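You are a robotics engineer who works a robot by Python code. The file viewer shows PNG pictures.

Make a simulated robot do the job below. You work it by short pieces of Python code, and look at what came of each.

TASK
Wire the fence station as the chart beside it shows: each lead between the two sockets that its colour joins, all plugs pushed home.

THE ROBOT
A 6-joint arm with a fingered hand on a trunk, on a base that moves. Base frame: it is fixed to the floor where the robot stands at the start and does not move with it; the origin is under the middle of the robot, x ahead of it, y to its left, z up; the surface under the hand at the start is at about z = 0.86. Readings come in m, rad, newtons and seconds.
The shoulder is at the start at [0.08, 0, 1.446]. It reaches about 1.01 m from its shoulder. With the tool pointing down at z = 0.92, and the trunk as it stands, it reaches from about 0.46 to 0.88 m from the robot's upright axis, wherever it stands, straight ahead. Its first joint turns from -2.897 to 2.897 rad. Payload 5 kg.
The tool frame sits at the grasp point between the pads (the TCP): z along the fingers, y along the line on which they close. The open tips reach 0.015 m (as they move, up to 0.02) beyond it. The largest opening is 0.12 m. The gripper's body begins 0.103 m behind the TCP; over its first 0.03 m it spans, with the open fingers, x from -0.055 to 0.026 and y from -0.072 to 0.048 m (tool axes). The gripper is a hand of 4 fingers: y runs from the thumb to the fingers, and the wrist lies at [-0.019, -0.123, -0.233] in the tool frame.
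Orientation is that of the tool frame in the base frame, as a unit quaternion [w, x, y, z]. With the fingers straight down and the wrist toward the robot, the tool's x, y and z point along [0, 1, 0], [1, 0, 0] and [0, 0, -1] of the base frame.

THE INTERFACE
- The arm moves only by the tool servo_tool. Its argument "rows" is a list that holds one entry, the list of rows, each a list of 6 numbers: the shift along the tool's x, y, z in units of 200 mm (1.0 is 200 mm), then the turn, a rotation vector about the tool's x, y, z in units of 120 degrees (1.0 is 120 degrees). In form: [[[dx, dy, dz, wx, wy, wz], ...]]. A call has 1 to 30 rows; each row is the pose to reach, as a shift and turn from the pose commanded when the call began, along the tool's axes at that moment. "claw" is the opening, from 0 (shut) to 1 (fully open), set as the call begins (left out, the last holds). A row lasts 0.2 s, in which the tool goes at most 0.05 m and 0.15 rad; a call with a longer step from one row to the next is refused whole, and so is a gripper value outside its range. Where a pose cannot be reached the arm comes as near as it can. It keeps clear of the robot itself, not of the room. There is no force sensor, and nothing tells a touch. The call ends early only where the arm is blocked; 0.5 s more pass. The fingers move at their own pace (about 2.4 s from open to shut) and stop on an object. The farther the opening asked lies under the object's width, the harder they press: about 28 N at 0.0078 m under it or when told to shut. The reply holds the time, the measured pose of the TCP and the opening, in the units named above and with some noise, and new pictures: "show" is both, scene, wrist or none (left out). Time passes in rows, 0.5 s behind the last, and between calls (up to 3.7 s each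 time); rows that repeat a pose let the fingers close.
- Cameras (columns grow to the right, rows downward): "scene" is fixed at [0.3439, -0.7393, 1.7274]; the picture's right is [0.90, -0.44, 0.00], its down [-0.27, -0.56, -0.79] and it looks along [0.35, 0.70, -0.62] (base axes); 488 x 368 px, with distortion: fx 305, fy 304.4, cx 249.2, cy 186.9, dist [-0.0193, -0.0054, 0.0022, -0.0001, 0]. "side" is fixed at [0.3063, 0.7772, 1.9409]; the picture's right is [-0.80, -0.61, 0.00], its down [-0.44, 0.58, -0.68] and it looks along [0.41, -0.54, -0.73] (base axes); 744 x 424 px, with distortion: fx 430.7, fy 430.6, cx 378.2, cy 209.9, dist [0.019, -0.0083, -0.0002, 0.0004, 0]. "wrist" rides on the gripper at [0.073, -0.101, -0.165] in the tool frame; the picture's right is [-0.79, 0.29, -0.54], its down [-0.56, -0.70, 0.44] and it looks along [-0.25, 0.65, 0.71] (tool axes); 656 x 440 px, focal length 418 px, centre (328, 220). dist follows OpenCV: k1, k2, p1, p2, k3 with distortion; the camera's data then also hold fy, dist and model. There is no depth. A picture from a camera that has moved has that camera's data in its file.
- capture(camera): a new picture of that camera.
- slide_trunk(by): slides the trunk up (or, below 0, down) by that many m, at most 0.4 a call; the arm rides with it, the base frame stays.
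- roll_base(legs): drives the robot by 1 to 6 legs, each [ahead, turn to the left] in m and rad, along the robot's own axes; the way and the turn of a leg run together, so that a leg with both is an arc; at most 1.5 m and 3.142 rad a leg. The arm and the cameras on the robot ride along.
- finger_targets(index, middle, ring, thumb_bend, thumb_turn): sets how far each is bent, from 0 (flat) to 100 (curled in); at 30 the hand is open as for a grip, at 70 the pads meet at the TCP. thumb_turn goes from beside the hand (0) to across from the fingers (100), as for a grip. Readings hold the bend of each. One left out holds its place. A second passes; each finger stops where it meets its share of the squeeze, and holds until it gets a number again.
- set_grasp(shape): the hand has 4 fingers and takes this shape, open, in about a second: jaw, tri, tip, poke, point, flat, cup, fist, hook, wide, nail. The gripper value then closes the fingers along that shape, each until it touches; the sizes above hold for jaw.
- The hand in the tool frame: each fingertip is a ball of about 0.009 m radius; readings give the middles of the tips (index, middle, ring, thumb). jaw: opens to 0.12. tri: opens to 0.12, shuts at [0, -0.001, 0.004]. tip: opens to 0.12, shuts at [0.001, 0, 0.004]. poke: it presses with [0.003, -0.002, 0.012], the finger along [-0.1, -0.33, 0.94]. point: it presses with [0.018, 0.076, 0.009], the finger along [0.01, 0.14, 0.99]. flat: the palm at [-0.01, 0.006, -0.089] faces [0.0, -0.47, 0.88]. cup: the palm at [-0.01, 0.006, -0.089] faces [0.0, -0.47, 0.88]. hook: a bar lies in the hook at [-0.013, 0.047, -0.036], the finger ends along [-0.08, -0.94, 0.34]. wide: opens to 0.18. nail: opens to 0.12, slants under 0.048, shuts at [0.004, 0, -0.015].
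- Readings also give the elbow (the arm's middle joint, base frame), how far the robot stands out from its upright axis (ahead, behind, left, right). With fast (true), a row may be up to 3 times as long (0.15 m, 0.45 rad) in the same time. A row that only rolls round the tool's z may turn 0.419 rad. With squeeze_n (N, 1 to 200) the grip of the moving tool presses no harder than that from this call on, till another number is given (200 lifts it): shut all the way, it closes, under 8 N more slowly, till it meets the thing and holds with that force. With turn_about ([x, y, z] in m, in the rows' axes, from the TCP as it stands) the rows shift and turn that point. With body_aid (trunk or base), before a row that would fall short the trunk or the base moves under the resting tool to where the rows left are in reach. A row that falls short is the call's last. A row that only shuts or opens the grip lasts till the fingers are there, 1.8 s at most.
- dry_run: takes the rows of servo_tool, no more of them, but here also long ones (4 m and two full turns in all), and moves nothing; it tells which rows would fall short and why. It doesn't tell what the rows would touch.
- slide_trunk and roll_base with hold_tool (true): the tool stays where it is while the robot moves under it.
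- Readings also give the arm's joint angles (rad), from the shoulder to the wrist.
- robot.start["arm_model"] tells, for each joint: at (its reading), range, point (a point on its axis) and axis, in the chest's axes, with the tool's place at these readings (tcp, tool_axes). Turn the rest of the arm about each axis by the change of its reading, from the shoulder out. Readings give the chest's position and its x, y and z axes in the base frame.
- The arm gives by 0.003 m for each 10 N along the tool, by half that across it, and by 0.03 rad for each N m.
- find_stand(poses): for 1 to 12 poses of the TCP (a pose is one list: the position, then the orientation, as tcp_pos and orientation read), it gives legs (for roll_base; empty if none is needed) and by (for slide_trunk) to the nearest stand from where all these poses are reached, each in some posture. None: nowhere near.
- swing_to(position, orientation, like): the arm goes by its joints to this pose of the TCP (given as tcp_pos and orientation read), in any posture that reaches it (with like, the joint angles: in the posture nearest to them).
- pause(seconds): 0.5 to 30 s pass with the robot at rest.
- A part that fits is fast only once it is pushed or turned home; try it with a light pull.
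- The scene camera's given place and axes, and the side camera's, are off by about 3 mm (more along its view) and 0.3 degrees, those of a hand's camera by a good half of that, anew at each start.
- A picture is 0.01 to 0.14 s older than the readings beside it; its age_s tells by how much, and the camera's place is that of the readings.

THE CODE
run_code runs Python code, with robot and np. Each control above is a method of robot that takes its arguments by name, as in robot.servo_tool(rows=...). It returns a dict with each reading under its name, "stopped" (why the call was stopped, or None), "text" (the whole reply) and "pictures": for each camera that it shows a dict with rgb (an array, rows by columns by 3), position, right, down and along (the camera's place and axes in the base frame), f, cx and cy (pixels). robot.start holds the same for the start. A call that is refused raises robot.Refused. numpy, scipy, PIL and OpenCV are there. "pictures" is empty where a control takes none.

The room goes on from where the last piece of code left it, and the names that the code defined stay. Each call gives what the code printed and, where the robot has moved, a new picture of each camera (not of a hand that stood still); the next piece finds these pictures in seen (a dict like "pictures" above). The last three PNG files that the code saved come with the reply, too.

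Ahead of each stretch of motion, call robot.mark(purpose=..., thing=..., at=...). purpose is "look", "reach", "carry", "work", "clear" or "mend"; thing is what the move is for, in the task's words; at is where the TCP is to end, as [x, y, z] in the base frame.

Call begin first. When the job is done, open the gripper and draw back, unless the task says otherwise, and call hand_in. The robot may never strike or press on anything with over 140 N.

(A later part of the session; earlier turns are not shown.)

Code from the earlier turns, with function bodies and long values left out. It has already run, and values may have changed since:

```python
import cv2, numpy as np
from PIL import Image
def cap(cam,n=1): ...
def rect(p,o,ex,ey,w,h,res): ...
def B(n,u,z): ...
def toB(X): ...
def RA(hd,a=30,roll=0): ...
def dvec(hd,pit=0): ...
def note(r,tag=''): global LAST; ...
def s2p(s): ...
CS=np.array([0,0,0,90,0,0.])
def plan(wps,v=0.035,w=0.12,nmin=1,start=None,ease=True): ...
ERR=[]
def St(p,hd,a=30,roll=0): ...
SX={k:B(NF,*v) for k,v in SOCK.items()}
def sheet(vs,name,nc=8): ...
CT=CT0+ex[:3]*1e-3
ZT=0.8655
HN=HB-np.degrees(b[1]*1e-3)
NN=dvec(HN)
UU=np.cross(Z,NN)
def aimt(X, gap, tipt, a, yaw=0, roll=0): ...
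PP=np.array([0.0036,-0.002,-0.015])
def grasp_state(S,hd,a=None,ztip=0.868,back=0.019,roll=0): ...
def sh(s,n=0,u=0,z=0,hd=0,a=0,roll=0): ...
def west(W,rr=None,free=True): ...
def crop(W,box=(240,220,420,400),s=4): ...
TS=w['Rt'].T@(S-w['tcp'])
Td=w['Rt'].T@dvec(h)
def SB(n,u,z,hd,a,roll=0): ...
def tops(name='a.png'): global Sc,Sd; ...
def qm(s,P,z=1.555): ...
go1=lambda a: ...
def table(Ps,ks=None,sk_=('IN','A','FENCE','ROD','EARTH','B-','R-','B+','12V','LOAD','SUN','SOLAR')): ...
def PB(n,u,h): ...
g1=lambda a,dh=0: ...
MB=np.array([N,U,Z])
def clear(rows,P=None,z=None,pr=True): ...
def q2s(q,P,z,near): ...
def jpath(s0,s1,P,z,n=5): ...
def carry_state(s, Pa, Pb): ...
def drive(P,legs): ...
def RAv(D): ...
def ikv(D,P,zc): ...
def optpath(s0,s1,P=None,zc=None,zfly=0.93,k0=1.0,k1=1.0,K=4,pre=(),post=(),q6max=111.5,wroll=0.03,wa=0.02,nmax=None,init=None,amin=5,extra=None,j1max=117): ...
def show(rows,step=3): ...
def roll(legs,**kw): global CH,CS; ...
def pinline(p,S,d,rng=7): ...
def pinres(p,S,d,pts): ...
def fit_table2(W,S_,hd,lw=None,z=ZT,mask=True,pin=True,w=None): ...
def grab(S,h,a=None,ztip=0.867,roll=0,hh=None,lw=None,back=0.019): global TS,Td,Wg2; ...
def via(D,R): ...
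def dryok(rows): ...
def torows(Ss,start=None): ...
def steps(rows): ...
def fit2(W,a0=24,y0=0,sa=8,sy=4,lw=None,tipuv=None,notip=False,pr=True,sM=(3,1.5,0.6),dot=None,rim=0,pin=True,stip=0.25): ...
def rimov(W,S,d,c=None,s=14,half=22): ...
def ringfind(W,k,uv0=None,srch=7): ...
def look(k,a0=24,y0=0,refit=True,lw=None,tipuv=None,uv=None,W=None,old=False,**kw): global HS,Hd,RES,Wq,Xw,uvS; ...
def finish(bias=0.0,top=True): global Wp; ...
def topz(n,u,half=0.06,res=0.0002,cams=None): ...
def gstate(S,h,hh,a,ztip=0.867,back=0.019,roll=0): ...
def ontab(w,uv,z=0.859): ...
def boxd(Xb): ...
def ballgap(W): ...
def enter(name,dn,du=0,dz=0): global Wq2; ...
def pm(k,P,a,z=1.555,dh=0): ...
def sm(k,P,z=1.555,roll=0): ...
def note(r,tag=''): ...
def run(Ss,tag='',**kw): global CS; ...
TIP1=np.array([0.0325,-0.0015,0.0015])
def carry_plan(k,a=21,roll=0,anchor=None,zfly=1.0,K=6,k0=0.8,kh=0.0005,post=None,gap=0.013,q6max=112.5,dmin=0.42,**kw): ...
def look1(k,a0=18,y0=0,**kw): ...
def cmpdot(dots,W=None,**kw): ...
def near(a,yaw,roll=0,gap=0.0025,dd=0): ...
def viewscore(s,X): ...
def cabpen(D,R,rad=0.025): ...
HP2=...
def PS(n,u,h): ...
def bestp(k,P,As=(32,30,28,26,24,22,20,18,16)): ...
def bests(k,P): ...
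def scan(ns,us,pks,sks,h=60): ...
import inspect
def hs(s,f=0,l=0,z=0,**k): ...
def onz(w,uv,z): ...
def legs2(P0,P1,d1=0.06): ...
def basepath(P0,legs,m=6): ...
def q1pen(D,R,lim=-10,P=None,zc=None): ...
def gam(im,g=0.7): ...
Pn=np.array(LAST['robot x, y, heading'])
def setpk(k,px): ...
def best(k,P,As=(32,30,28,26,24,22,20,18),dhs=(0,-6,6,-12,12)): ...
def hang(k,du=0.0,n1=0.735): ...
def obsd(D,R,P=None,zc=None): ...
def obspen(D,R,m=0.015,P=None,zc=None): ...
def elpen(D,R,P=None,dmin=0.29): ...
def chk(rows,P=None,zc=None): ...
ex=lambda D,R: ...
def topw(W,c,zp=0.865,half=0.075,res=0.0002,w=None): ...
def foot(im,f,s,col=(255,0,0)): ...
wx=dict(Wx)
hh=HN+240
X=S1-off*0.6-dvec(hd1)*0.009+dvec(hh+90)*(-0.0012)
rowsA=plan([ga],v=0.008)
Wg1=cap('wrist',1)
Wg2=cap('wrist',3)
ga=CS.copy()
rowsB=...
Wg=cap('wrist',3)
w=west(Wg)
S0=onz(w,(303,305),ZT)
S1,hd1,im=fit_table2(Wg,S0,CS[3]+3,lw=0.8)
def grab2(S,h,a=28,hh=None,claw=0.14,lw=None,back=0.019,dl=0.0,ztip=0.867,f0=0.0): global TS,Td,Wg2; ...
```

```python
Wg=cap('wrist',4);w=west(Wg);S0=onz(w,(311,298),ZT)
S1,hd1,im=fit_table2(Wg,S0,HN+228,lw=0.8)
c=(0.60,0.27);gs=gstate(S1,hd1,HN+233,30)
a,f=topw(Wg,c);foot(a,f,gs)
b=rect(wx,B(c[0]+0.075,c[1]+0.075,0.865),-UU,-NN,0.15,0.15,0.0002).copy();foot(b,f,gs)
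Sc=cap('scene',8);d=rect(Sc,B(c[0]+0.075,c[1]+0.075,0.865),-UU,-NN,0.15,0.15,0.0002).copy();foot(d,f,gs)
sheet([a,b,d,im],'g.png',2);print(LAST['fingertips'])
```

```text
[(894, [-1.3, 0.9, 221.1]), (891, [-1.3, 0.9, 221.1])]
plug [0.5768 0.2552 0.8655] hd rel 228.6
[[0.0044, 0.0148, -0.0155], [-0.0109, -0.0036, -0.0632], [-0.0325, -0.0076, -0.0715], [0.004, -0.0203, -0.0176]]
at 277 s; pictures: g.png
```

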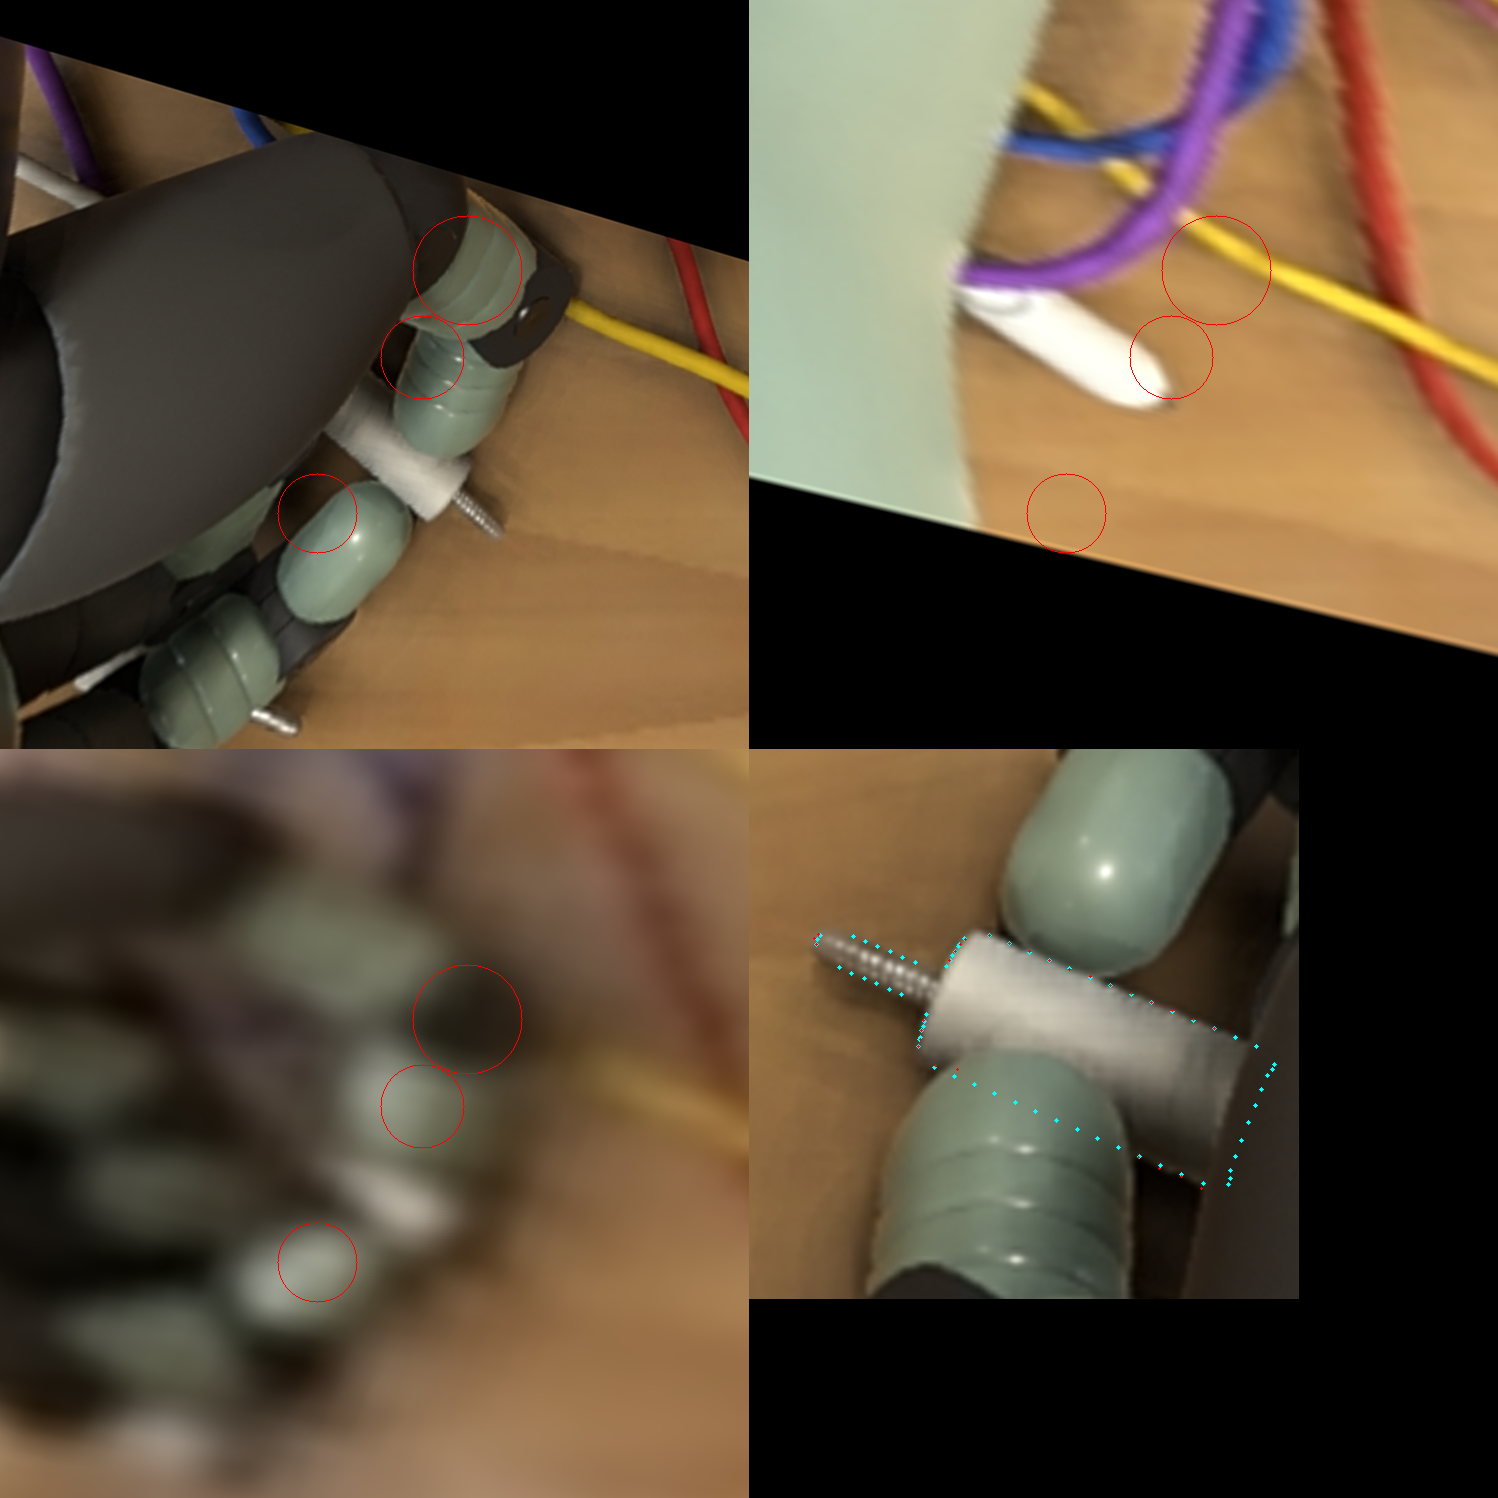

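```python
hh=HN+232
w0=west(Wg);off=w0['tcp']-CS[:3];off[2]=0;print(toB(off)*1e3)
X=S1-off*0.5-dvec(hd1)*0.0195
gs=grasp_state(X+dvec(hh)*0.019,hh,a=30,ztip=0.8675)
rows=np.array([sh(CS,z=0.004),sh(CS,z=0.0045),sh((CS+gs)/2,z=0.0045),sh(gs,z=0.003),gs]);o=chk(rows)
robot.mark(purpose='mend',thing='white lead, first plug',at=gs[:3].tolist())
r=run(rows,'down',claw=0.15);Wg1=cap('wrist',1)
r=run([CS.copy()],'close5',claw=0.0,squeeze_n=7);print(r['bend'])
cap('wrist');Wg2=cap('wrist',3);w=west(Wg2)
S,h,im=fit_table2(Wg2,S1,hh,lw=0.8)
TS=w['Rt'].T@(S-w['tcp']);Td=w['Rt'].T@dvec(h);print('S',TS*1e3,'M',(TS-0.018*Td)*1e3,np.degrees([np.arctan2(Td[2],Td[0]),np.arcsin(Td[1])]),'tcp z',w['tcp'][2])
sheet([crop(Wg1,s=3),crop(Wg2,s=3),im],'g.png')
```

```text
[2.4885 0.0135 0.    ]
rows 5 joint margin 1.9(row 1) hand 161 cam 210 wrist 121 | over table hand 24 cam 173 q [  92.   28.    0.   32.   -8. -113. -146.] [  92.   32.    0.   39.   -5. -110. -143.]
cord gap mm [19, 19, 18, 16, 15]
margins [2, 2, 3, 4, 5] steps [0.005 0.031]
down t 278.6 stop None tcpB [0.587  0.2671 0.8543] open 0.0201 q [  92.   33.    0.   31.   -5. -109. -142.] chest [0.2218 0.3234 1.5533]
   errB mm [ 2.8 -0.6  1.6] deg [-0.15 -0.06 -0.15] tips [[4.6, 19.5, -15.3], [3.6, -18.8, -16.8]]
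close5 t 279.3 stop None tcpB [0.5855 0.2669 0.8552] open 0.0119 q [  92.   33.    0.   31.   -5. -109. -142.] chest [0.2229 0.3229 1.5541]
   errB mm [ 1.3 -0.8  2.5] deg [ 0.03 -0.21 -0.25] tips [[5.1, 13.8, -14.8], [3.7, -15.8, -17.5]]
[74.0, 93.0, 95.0, 48.0, 100.0]
[(539, [0.8, 4.9, 216.2]), (-85, [-1.9, -2.8, 235.6])]
plug [0.577  0.2602 0.8655] hd rel 223.7
S [16.068   3.7143 -2.6251] M [  0.5982   1.2173 -11.4822] [29.793   7.9739] tcp z 0.855238051549007
at 279 s; pictures: scene, wrist, side, g.png
```

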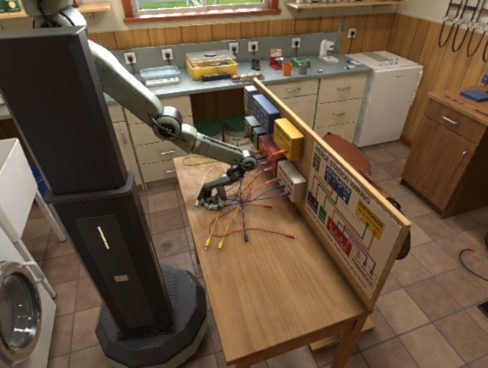

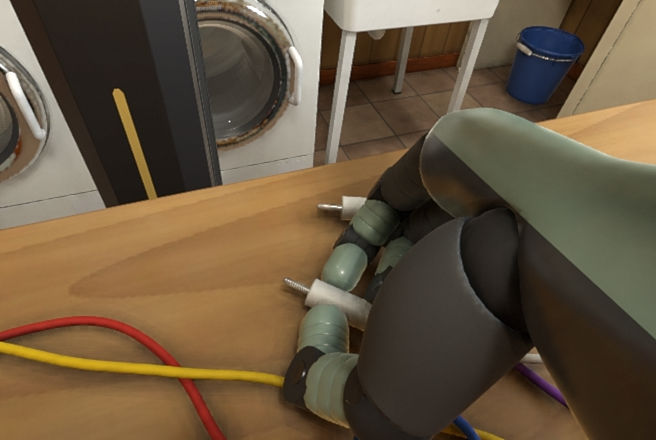

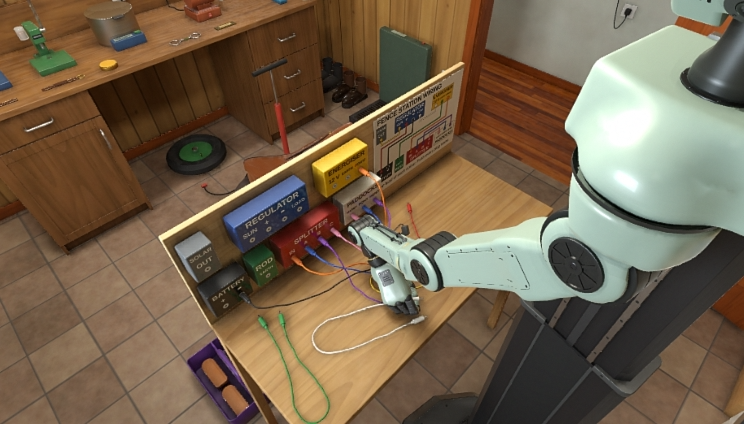

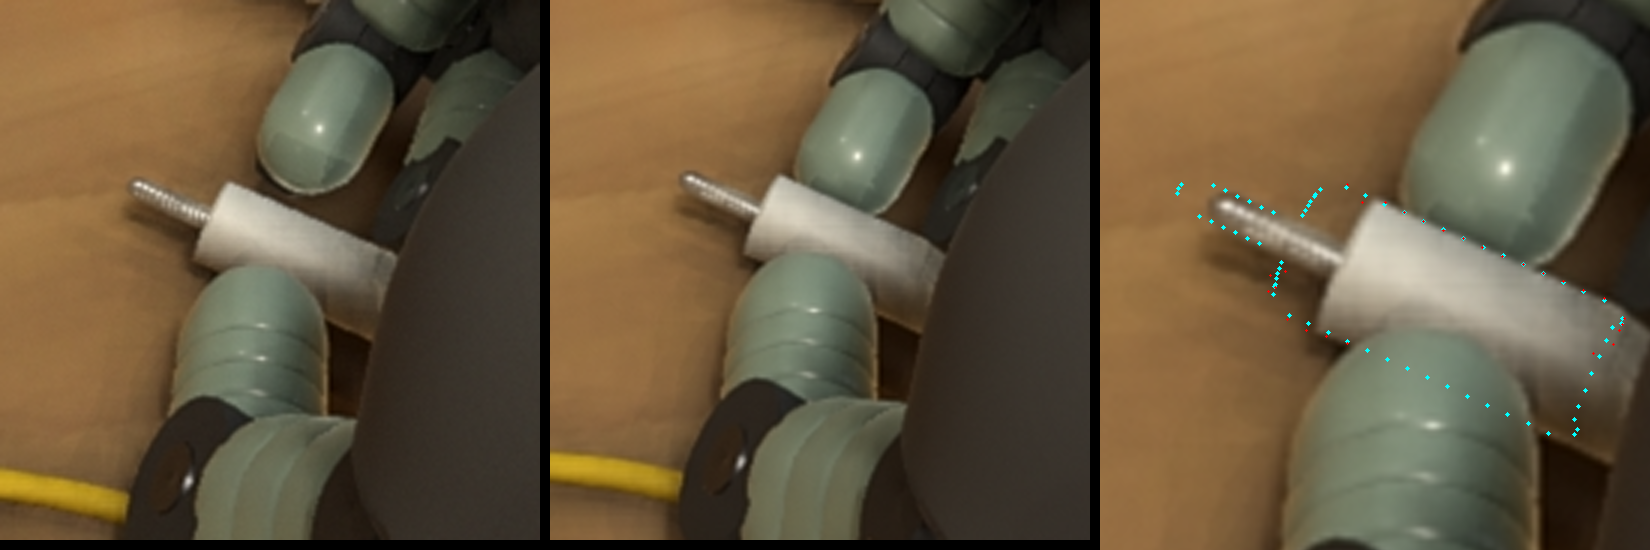

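```python
Wg=cap('wrist',4);w=west(Wg);S0=onz(w,(310,293),ZT)
S1,hd1,im=fit_table2(Wg,S0,HN+225,lw=0.8)
Sd=cap('side',8);Sc=cap('scene',8)
sheet([gam(crop(Sd,(360,265,440,335),9)),gam(crop(Sc,(180,165,250,225),10)),gam(crop(Wg,(240,180,600,440),2)),im],'g.png',2)
for a in (30,26,24,22):
    print(a,[round(qm(sh(gstate(S1,hd1,HN+h_,a),z=z_),Pn,1.554)[0],1) for h_ in(226,232) for z_ in(0,0.005,0.012)])
print(HP2*1e3)
```

```text
[(855, [-0.6, 0.5, 216.5]), (854, [-0.6, 0.5, 216.5])]
plug [0.5807 0.2631 0.8655] hd rel 224.1
30 [np.float64(6.1), np.float64(6.1), np.float64(3.2), np.float64(6.5), np.float64(4.5), np.float64(2.0)]
26 [np.float64(4.8), np.float64(3.1), np.float64(1.0), np.float64(3.7), np.float64(2.2), np.float64(0.2)]
24 [np.float64(3.7), np.float64(2.2), np.float64(0.3), np.float64(2.9), np.float64(1.4), np.float64(-0.4)]
22 [np.float64(2.9), np.float64(1.5), np.float64(-0.3), np.float64(2.2), np.float64(0.8), np.float64(-0.9)]
[[   4.   20.  -13.]
 [   4.  -20.  -16.]
 [   4.  -45.  -40.]
 [   0.   50.  -50.]
 [ -14.   20.  -45.]
 [ -36.   20.  -50.]
 [ -30.   50.  -80.]
 [   0.  -60.  -80.]
 [ -40.  -20. -100.]
 [   0.   40. -110.]
 [ -20.  -50. -140.]
 [  73. -101. -165.]]
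at 279 s; pictures: g.png
```

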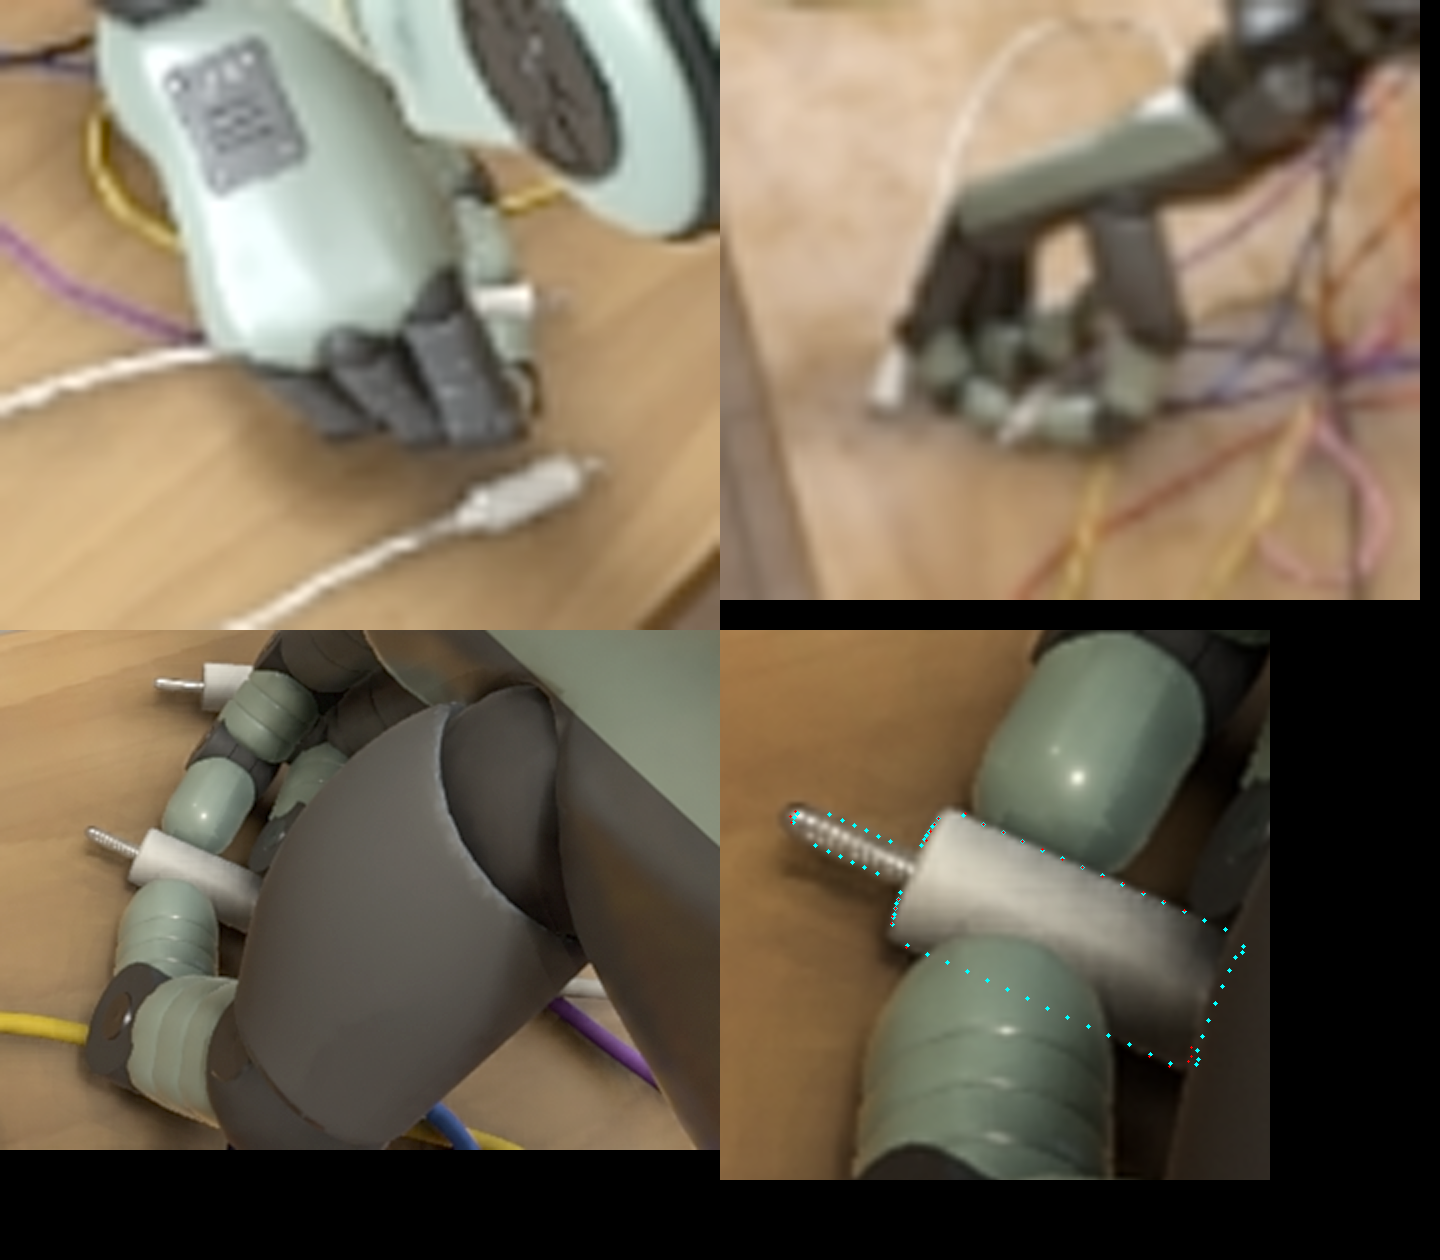

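```python
hh=HN+226
w0=west(Wg);off=w0['tcp']-CS[:3];off[2]=0;print(toB(off)*1e3)
X=S1-off*0.6-dvec(hd1)*0.019
gs=grasp_state(X+dvec(hh)*0.019,hh,a=25,ztip=0.8675)
p,R=s2p(CS);Xc=p+R@PP
def at(Xp,hd,a,z): Xp=np.array(Xp);Xp[2]=0.8675+z;return St(Xp-RA(hd,a,0)@PP,hd,a,0)
rows=np.array([at(Xc,CS[3]-1,28.5,0.004),at(Xc,CS[3]-3.5,25.5,0.0065),at((Xc+X)/2,hh,24.5,0.007),at(X,hh,24.5,0.006),at(X,hh,25,0.002),gs]);o=chk(rows)
robot.mark(purpose='mend',thing='white lead, first plug',at=gs[:3].tolist())
r=run(rows,'down',claw=0.15)
cap('wrist');Wg=cap('wrist',3);w=west(Wg)
S1,hd1,im=fit_table2(Wg,S1,hd1,lw=0.8);TS=w['Rt'].T@(S1-w['tcp']);print(TS*1e3)
sheet([crop(Wg,s=3),im],'g.png')
```

```text
[3.4144 0.1894 0.    ]
rows 6 joint margin 1.5(row 1) hand 158 cam 213 wrist 124 | over table hand 30 cam 174 q [  93.   29.    0.   36.   -4. -114. -143.] [  95.   31.    0.   41.    1. -111. -141.]
cord gap mm [12, 2, -3, 0, -1, -2]
margins [3, 1, 1, 2, 3, 4] steps [0.004 0.068]
down t 281.1 stop None tcpB [0.5917 0.2743 0.8543] open 0.0199 q [  94.   30.    0.   37.    1. -111. -141.] chest [0.2234 0.323  1.5542]
   errB mm [ 2.9 -1.1  1.9] deg [ 0.19 -0.08 -0.07] tips [[4.4, 19.2, -15.2], [3.8, -17.4, -16.7]]
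[(1050, [1.1, -0.6, 220.7]), (1043, [1.1, -0.6, 220.6])]
plug [0.5819 0.2627 0.8655] hd rel 228.3
[19.0407 -2.1629 -3.705 ]
at 281 s; pictures: scene, wrist, side, g.png
```

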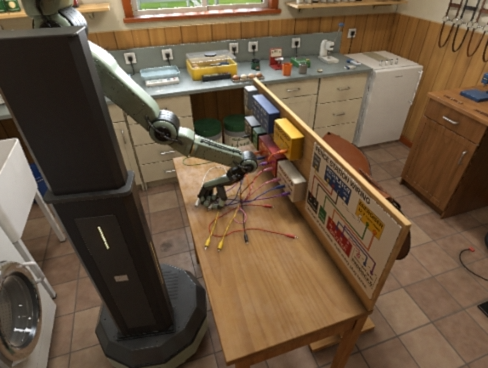

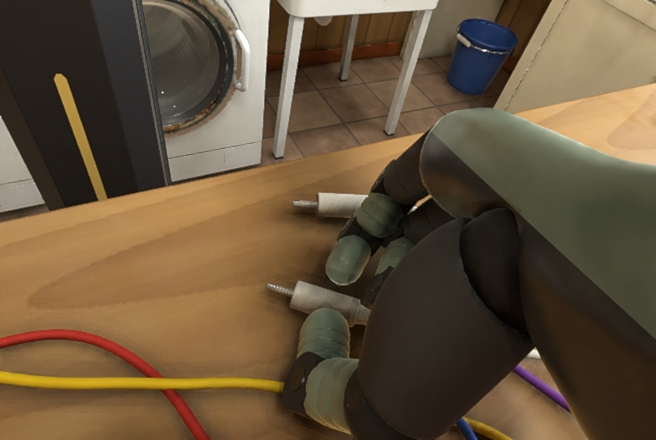

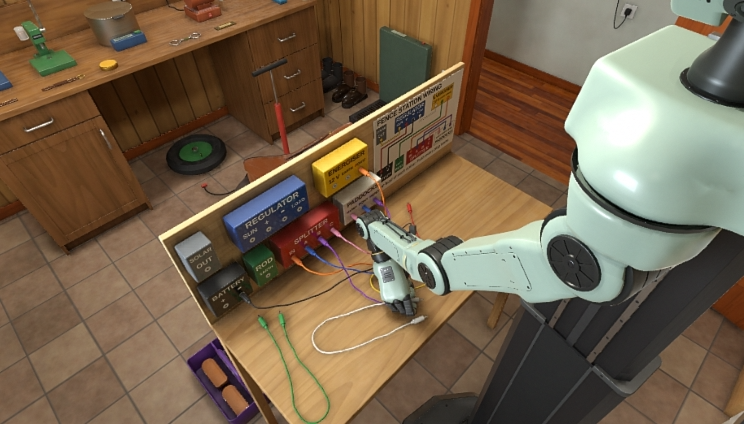

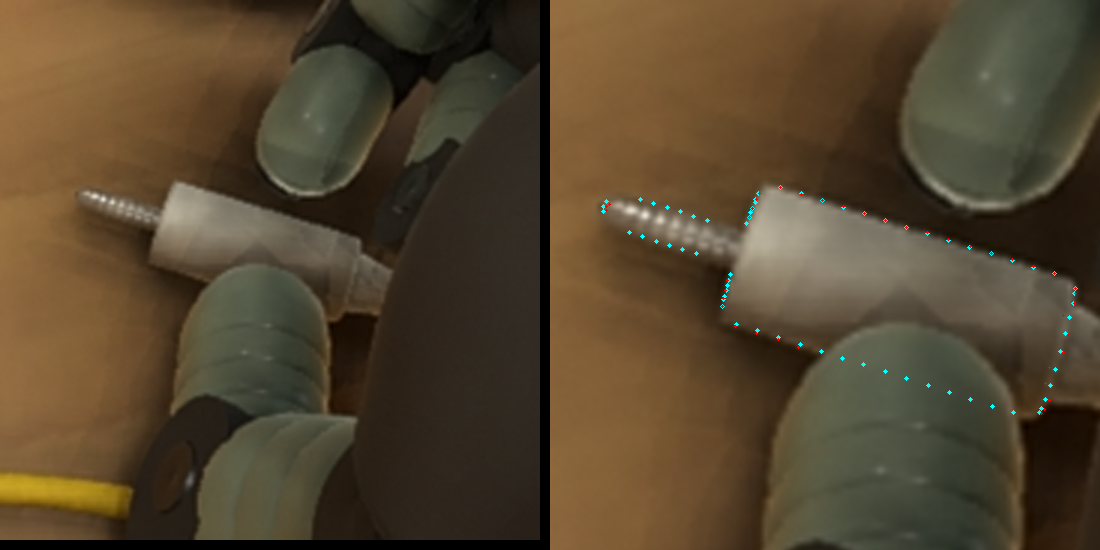

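```python
r=run([CS.copy()],'close5',claw=0.0,squeeze_n=6);print(r['bend'])
cap('wrist');Wg2=cap('wrist',3);w=west(Wg2)
S,h,im=fit_table2(Wg2,S1,hh,lw=0.8)
TS=w['Rt'].T@(S-w['tcp']);Td=w['Rt'].T@dvec(h);print('S',TS*1e3,'M',(TS-0.018*Td)*1e3,np.degrees([np.arctan2(Td[2],Td[0]),np.arcsin(Td[1])]),'tcp z',w['tcp'][2])
sheet([crop(Wg2,s=3),im],'g.png')
s1=aimt(SX['LOAD'],0.013,TIP1,21,0,0);l1=sh(CS,z=0.002,a=0.5);l2=sh(CS,z=0.008,a=2.5,u=0.001)
def lowpen(D,R):
    b=D[:,:3]@MB.T;return np.maximum(b[:,0]-0.595,0)*np.clip((0.925-b[:,2])/0.02,0,1)*150
ex=lambda D,R:np.r_[obspen(D,R,0.005),elpen(D,R),lowpen(D,R)]
wps=optpath(l2,s1,zfly=0.93,k0=0.8,k1=0.5,K=7,post=[sh(s1,n=-0.015,hd=1,a=1)],q6max=113.5,kh=0.0005,extra=ex)
rows=np.vstack([l1,l2,plan(wps,start=l2,v=0.04,w=0.132)]);out=chk(rows);show(rows,3);print(dryok(rows))
```

```text
close5 t 281.8 stop None tcpB [0.5926 0.2745 0.8551] open 0.0101 q [  95.   31.    0.   37.    1. -111. -141.] chest [0.2233 0.3228 1.5541]
   errB mm [ 3.8 -0.8  2.7] deg [ 0.08 -0.17 -0.19] tips [[5.0, 11.8, -14.3], [4.4, -15.4, -17.0]]
[74.0, 93.0, 95.0, 48.0, 100.0]
[(1005, [-0.3, 0.5, 221.0]), (1004, [-0.4, 0.5, 220.9])]
plug [0.5815 0.2631 0.8655] hd rel 228.6
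S [19.1012 -0.7956 -2.588 ] M [  2.7671   0.0721 -10.1009] [24.7    -2.7632] tcp z 0.855167142486364
rows 35 joint margin 0.9(row 5) hand 35 cam 104 wrist 83 | over table hand 33 cam 176 q [  66.   -2.    0.   27.  -43. -114. -141.] [ 98.  39.   0. 116.  47. -69.  95.]
cord gap mm [0, 6, 9, 8, 8, 8, 7, 6, 4, 5, 14, 17, 18, 21, 32, 49, 69, 90, 112, 133, 145, 149, 151, 147, 143, 140, 139, 141, 142, 144, 148, 153, 158, 159, 159]
margins [4, 3, 2, 1, 1, 1, 1, 1, 1, 1, 2, 4, 6, 9, 12, 15, 20, 24, 24, 25, 26, 28, 30, 33, 36, 40, 43, 40, 35, 30, 25, 20, 15, 12, 11] steps [0.033 0.134]
    [0.589 0.275 0.854] [226.  26.   0.]
    [0.593 0.289 0.879] [217.  33.   2.]
    [0.603 0.319 0.912] [198.  42.   7.]
    [0.618 0.372 0.934] [178.  48.  10.]
    [0.646 0.441 0.94 ] [155.  44.  10.]
    [0.671 0.453 0.961] [133.  37.   5.]
    [0.697 0.45  0.986] [112.  32.   2.]
    [0.723 0.443 1.012] [90. 29.  1.]
    [0.75  0.434 1.039] [67. 27.  0.]
    [0.776 0.425 1.066] [45. 25.  0.]
    [0.802 0.416 1.093] [23. 24. -0.]
    [0.832 0.408 1.117] [ 3. 22. -0.]
    [0.843 0.407 1.119] [ 0. 21.  0.]
True
at 282 s; pictures: scene, wrist, side, g.png
```

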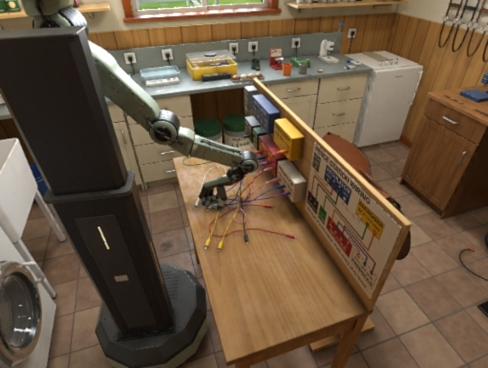

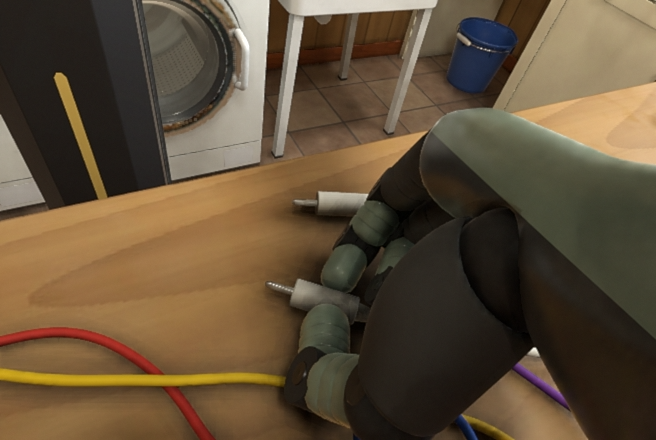

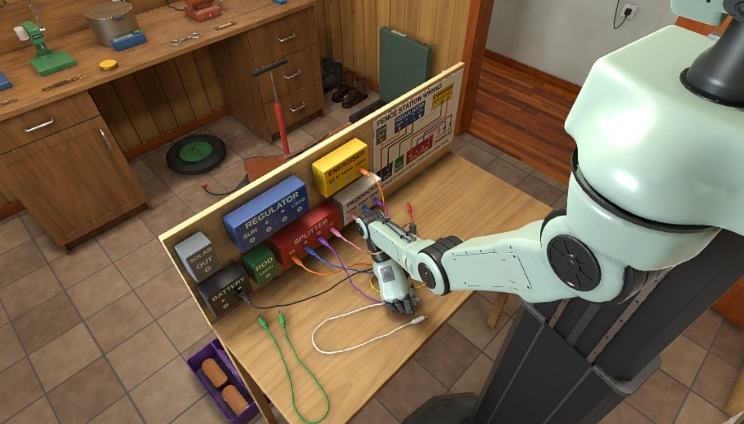

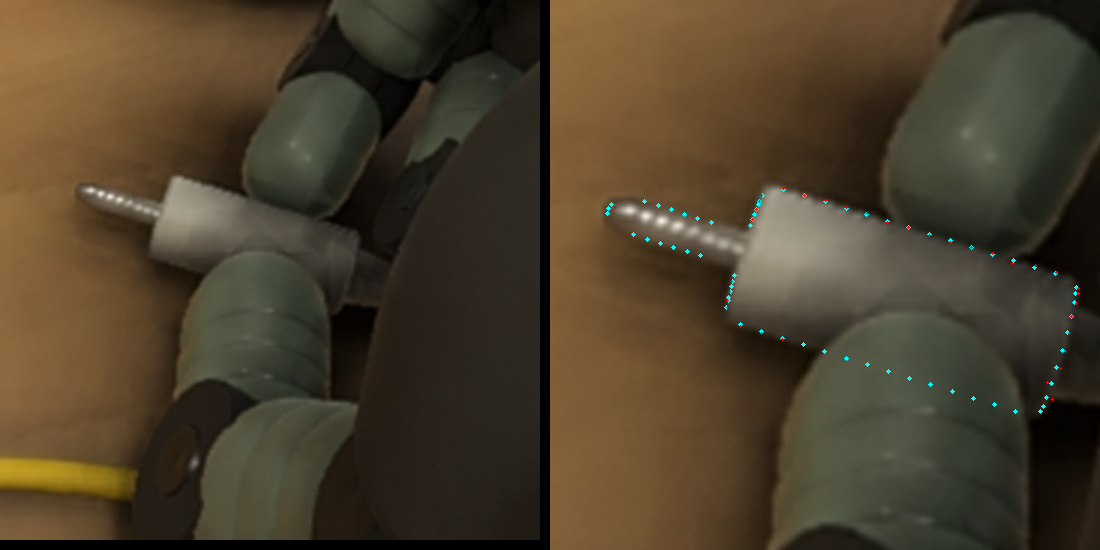

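```python
robot.mark(purpose='carry',thing='white lead, first plug, to REGULATOR LOAD',at=s1[:3].tolist())
r=run(rows[:19],'carry',claw=0.0,squeeze_n=24);rest=rows[19:]
tops();Image.fromarray(gam(crop(Sd,(280,200,460,380),6))).save('b.png')
```

```text
carry t 286.1 stop None tcpB [0.698  0.4495 0.986 ] open 0.0038 q [ 98.   6.   0.  94.  44. -87. -24.] chest [0.2233 0.3232 1.5541]
   errB mm [ 0.8 -0.5  0.2] deg [-0.29  0.07  0.01] tips [[4.7, 9.9, -15.6], [3.0, -14.0, -17.0]]
at 286 s; pictures: scene, wrist, side, a.png, b.png
```

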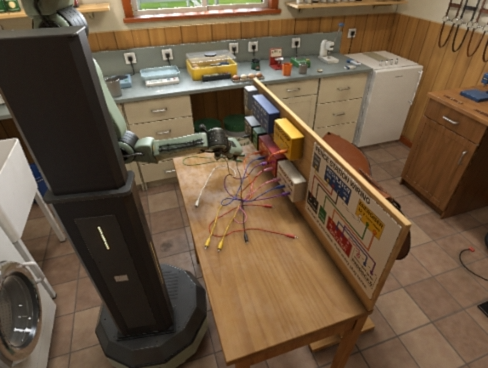

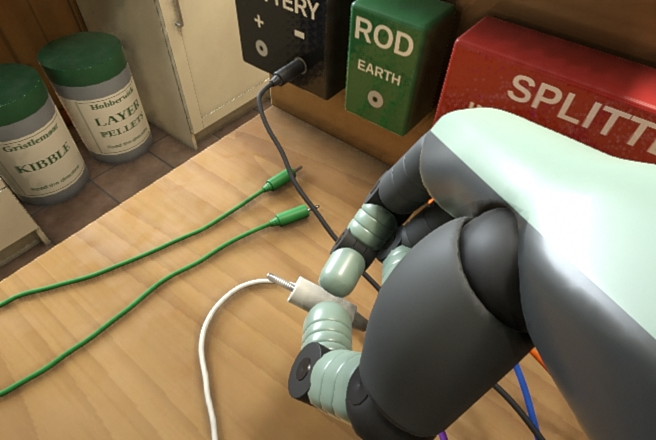

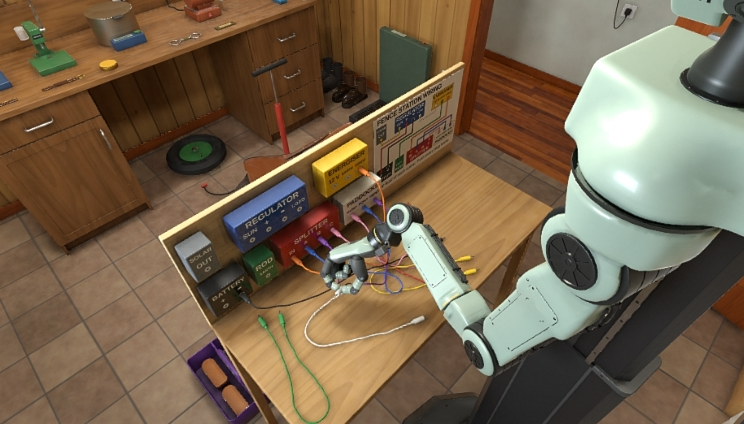

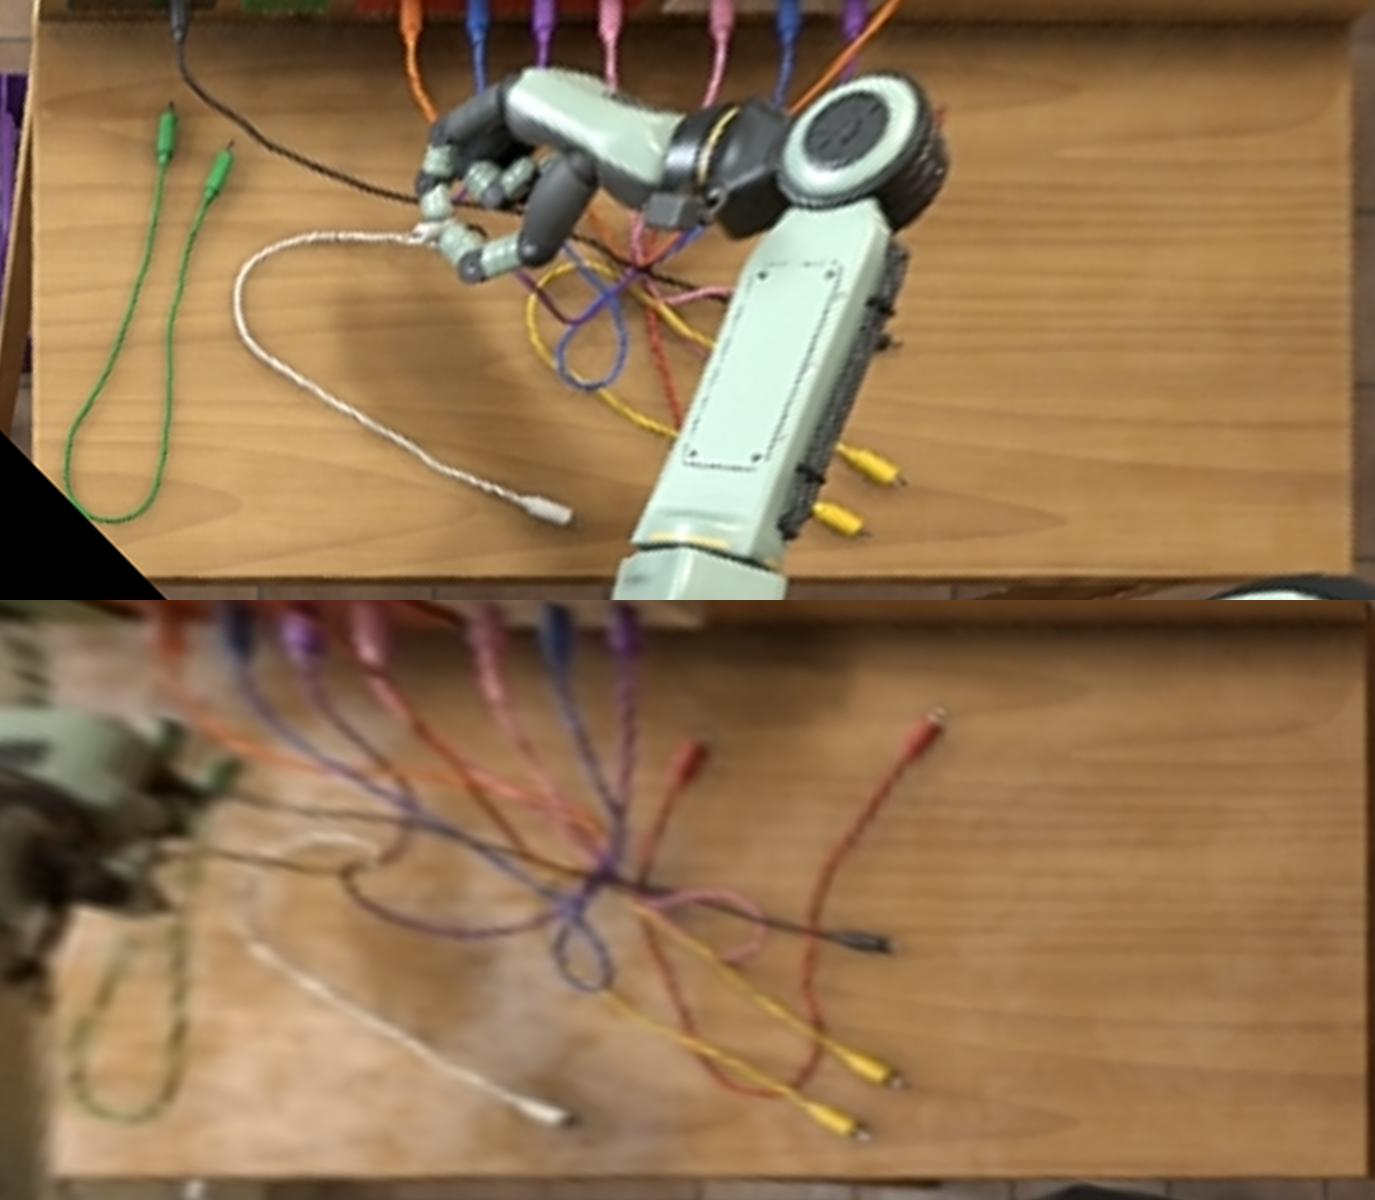

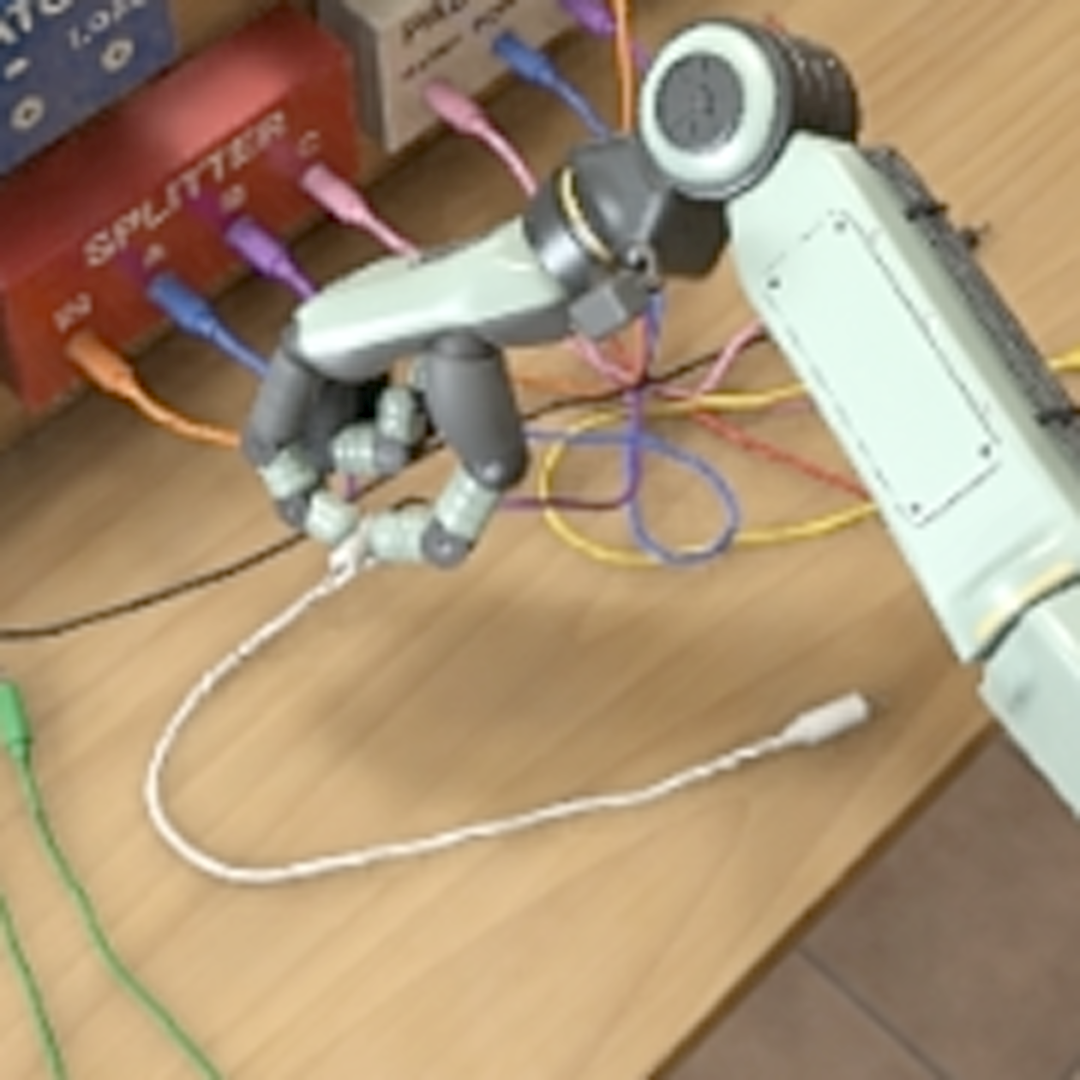

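```python
Wq=cap('wrist',4);cmpdot([-0.12,-0.06,0.0],lw=0.8)
for a in (10,14,18): print(a,[round(qm(aimt(SX['LOAD'],g_,TIP1,a,0,0),Pn,1.554)[0],1) for g_ in(0.013,-0.02)],toB(aimt(SX['LOAD'],-0.02,TIP1,a,0,0)[:3]+RA(HN,a,0)@CT).round(3))
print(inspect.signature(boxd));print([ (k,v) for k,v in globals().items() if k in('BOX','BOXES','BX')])
```

```text
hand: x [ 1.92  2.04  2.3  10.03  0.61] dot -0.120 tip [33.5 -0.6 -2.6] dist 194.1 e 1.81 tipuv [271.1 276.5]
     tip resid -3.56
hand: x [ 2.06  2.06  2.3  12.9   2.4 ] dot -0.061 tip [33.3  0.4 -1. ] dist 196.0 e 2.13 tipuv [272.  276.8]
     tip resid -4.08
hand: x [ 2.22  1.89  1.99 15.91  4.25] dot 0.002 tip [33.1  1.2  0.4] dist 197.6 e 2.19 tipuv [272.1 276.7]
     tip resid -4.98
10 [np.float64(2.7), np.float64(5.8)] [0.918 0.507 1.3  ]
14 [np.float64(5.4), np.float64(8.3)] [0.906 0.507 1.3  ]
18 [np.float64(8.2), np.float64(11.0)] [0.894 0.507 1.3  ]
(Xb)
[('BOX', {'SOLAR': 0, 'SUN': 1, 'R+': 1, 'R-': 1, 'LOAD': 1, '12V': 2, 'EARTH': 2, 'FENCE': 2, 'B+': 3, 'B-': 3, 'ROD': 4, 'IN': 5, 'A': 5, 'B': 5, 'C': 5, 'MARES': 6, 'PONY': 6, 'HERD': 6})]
at 286 s; pictures: t.png
```

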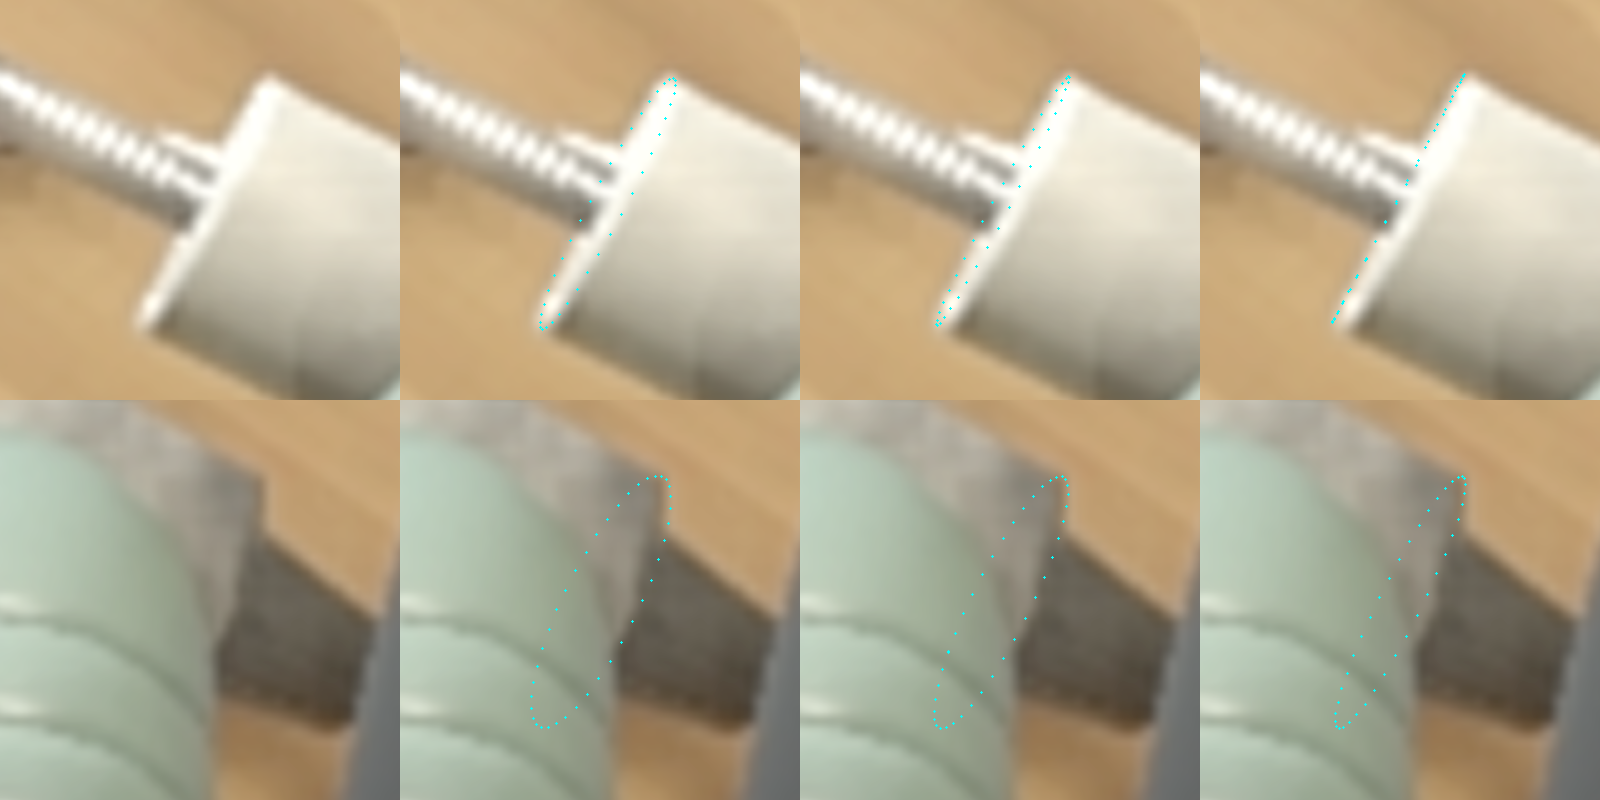

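```python
HS,Hd,x,im=fit2(Wq,13,2,dot=-0.06,stip=3,lw=0.8)
s1=aimt(SX['LOAD'],0.014,np.array([0.0335,0.0,-0.001]),17,1,0)
wps=[SB(0.71,0.445,1.05,HN+70,26),SB(0.77,0.42,1.11,HN+25,21),sh(s1,n=-0.018,hd=1,a=1),s1]
rows=plan(wps,v=0.035,w=0.132);out=chk(rows);show(rows,3)
assert dryok(rows)
r=run(rows,'carry')
look1('LOAD',13,2,dot=-0.06,stip=.5,lw=0.8);tops()
```

```text
hand: x [ 2.05  1.52  1.41 12.91  2.41] dot -0.060 tip [33.7 -0.2 -1.8] dist 195.0 e 1.24 tipuv [272.  276.7]
rows 17 joint margin 8.3(row 16) hand 35 cam 98 wrist 189 | over table hand 159 cam 315 q [  66.   -5.    0.   93.  -42. -107.  -20.] [ 97.  26.   0. 122.  42. -72.  92.]
cord gap mm [127, 148, 156, 159, 158, 155, 155, 155, 156, 158, 159, 161, 162, 163, 161, 160, 159]
margins [25, 25, 27, 29, 32, 35, 39, 40, 37, 32, 28, 23, 18, 14, 11, 9, 8] steps [0.019 0.125]
    [0.699 0.45  0.992] [108.  32.   2.]
    [0.708 0.446 1.025] [86. 29.  1.]
    [0.722 0.44  1.056] [65. 26.  0.]
    [0.746 0.43  1.085] [44. 23.  0.]
    [0.779 0.419 1.109] [22. 21.  0.]
    [0.829 0.409 1.118] [ 3. 18.  0.]
    [0.841 0.408 1.118] [ 1. 17.  0.]
carry t 290.0 stop None tcpB [0.8421 0.4077 1.1185] open 0.0013 q [  67.   26.    0.   92.  -42. -107.   92.] chest [0.2239 0.3239 1.553 ]
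   errB mm [ 1.4 -0.6  0.2] deg [-0.02 -0.06 -0.29] tips [[5.6, 9.4, -13.9], [2.9, -13.5, -15.8]]
hand: x [ 2.51 -0.    2.54 12.19  3.56] dot -0.060 tip [33.7 -1.  -1. ] dist 195.2 e 1.30 tipuv [264.8 275.8]
ring [242.3 263.1] 20.8
sock in tool [45.4  0.4  2.7] dist 197.0 vs map [-0.9 -0.4  0.1] act-cmd [ 0.7 -0.1  0. ]
socket-tip [12.3 -1.3 -0. ]
plug in world: left -2.8 up 5.0
at 290 s; pictures: scene, wrist, side, q.png, t.png, a.png
```

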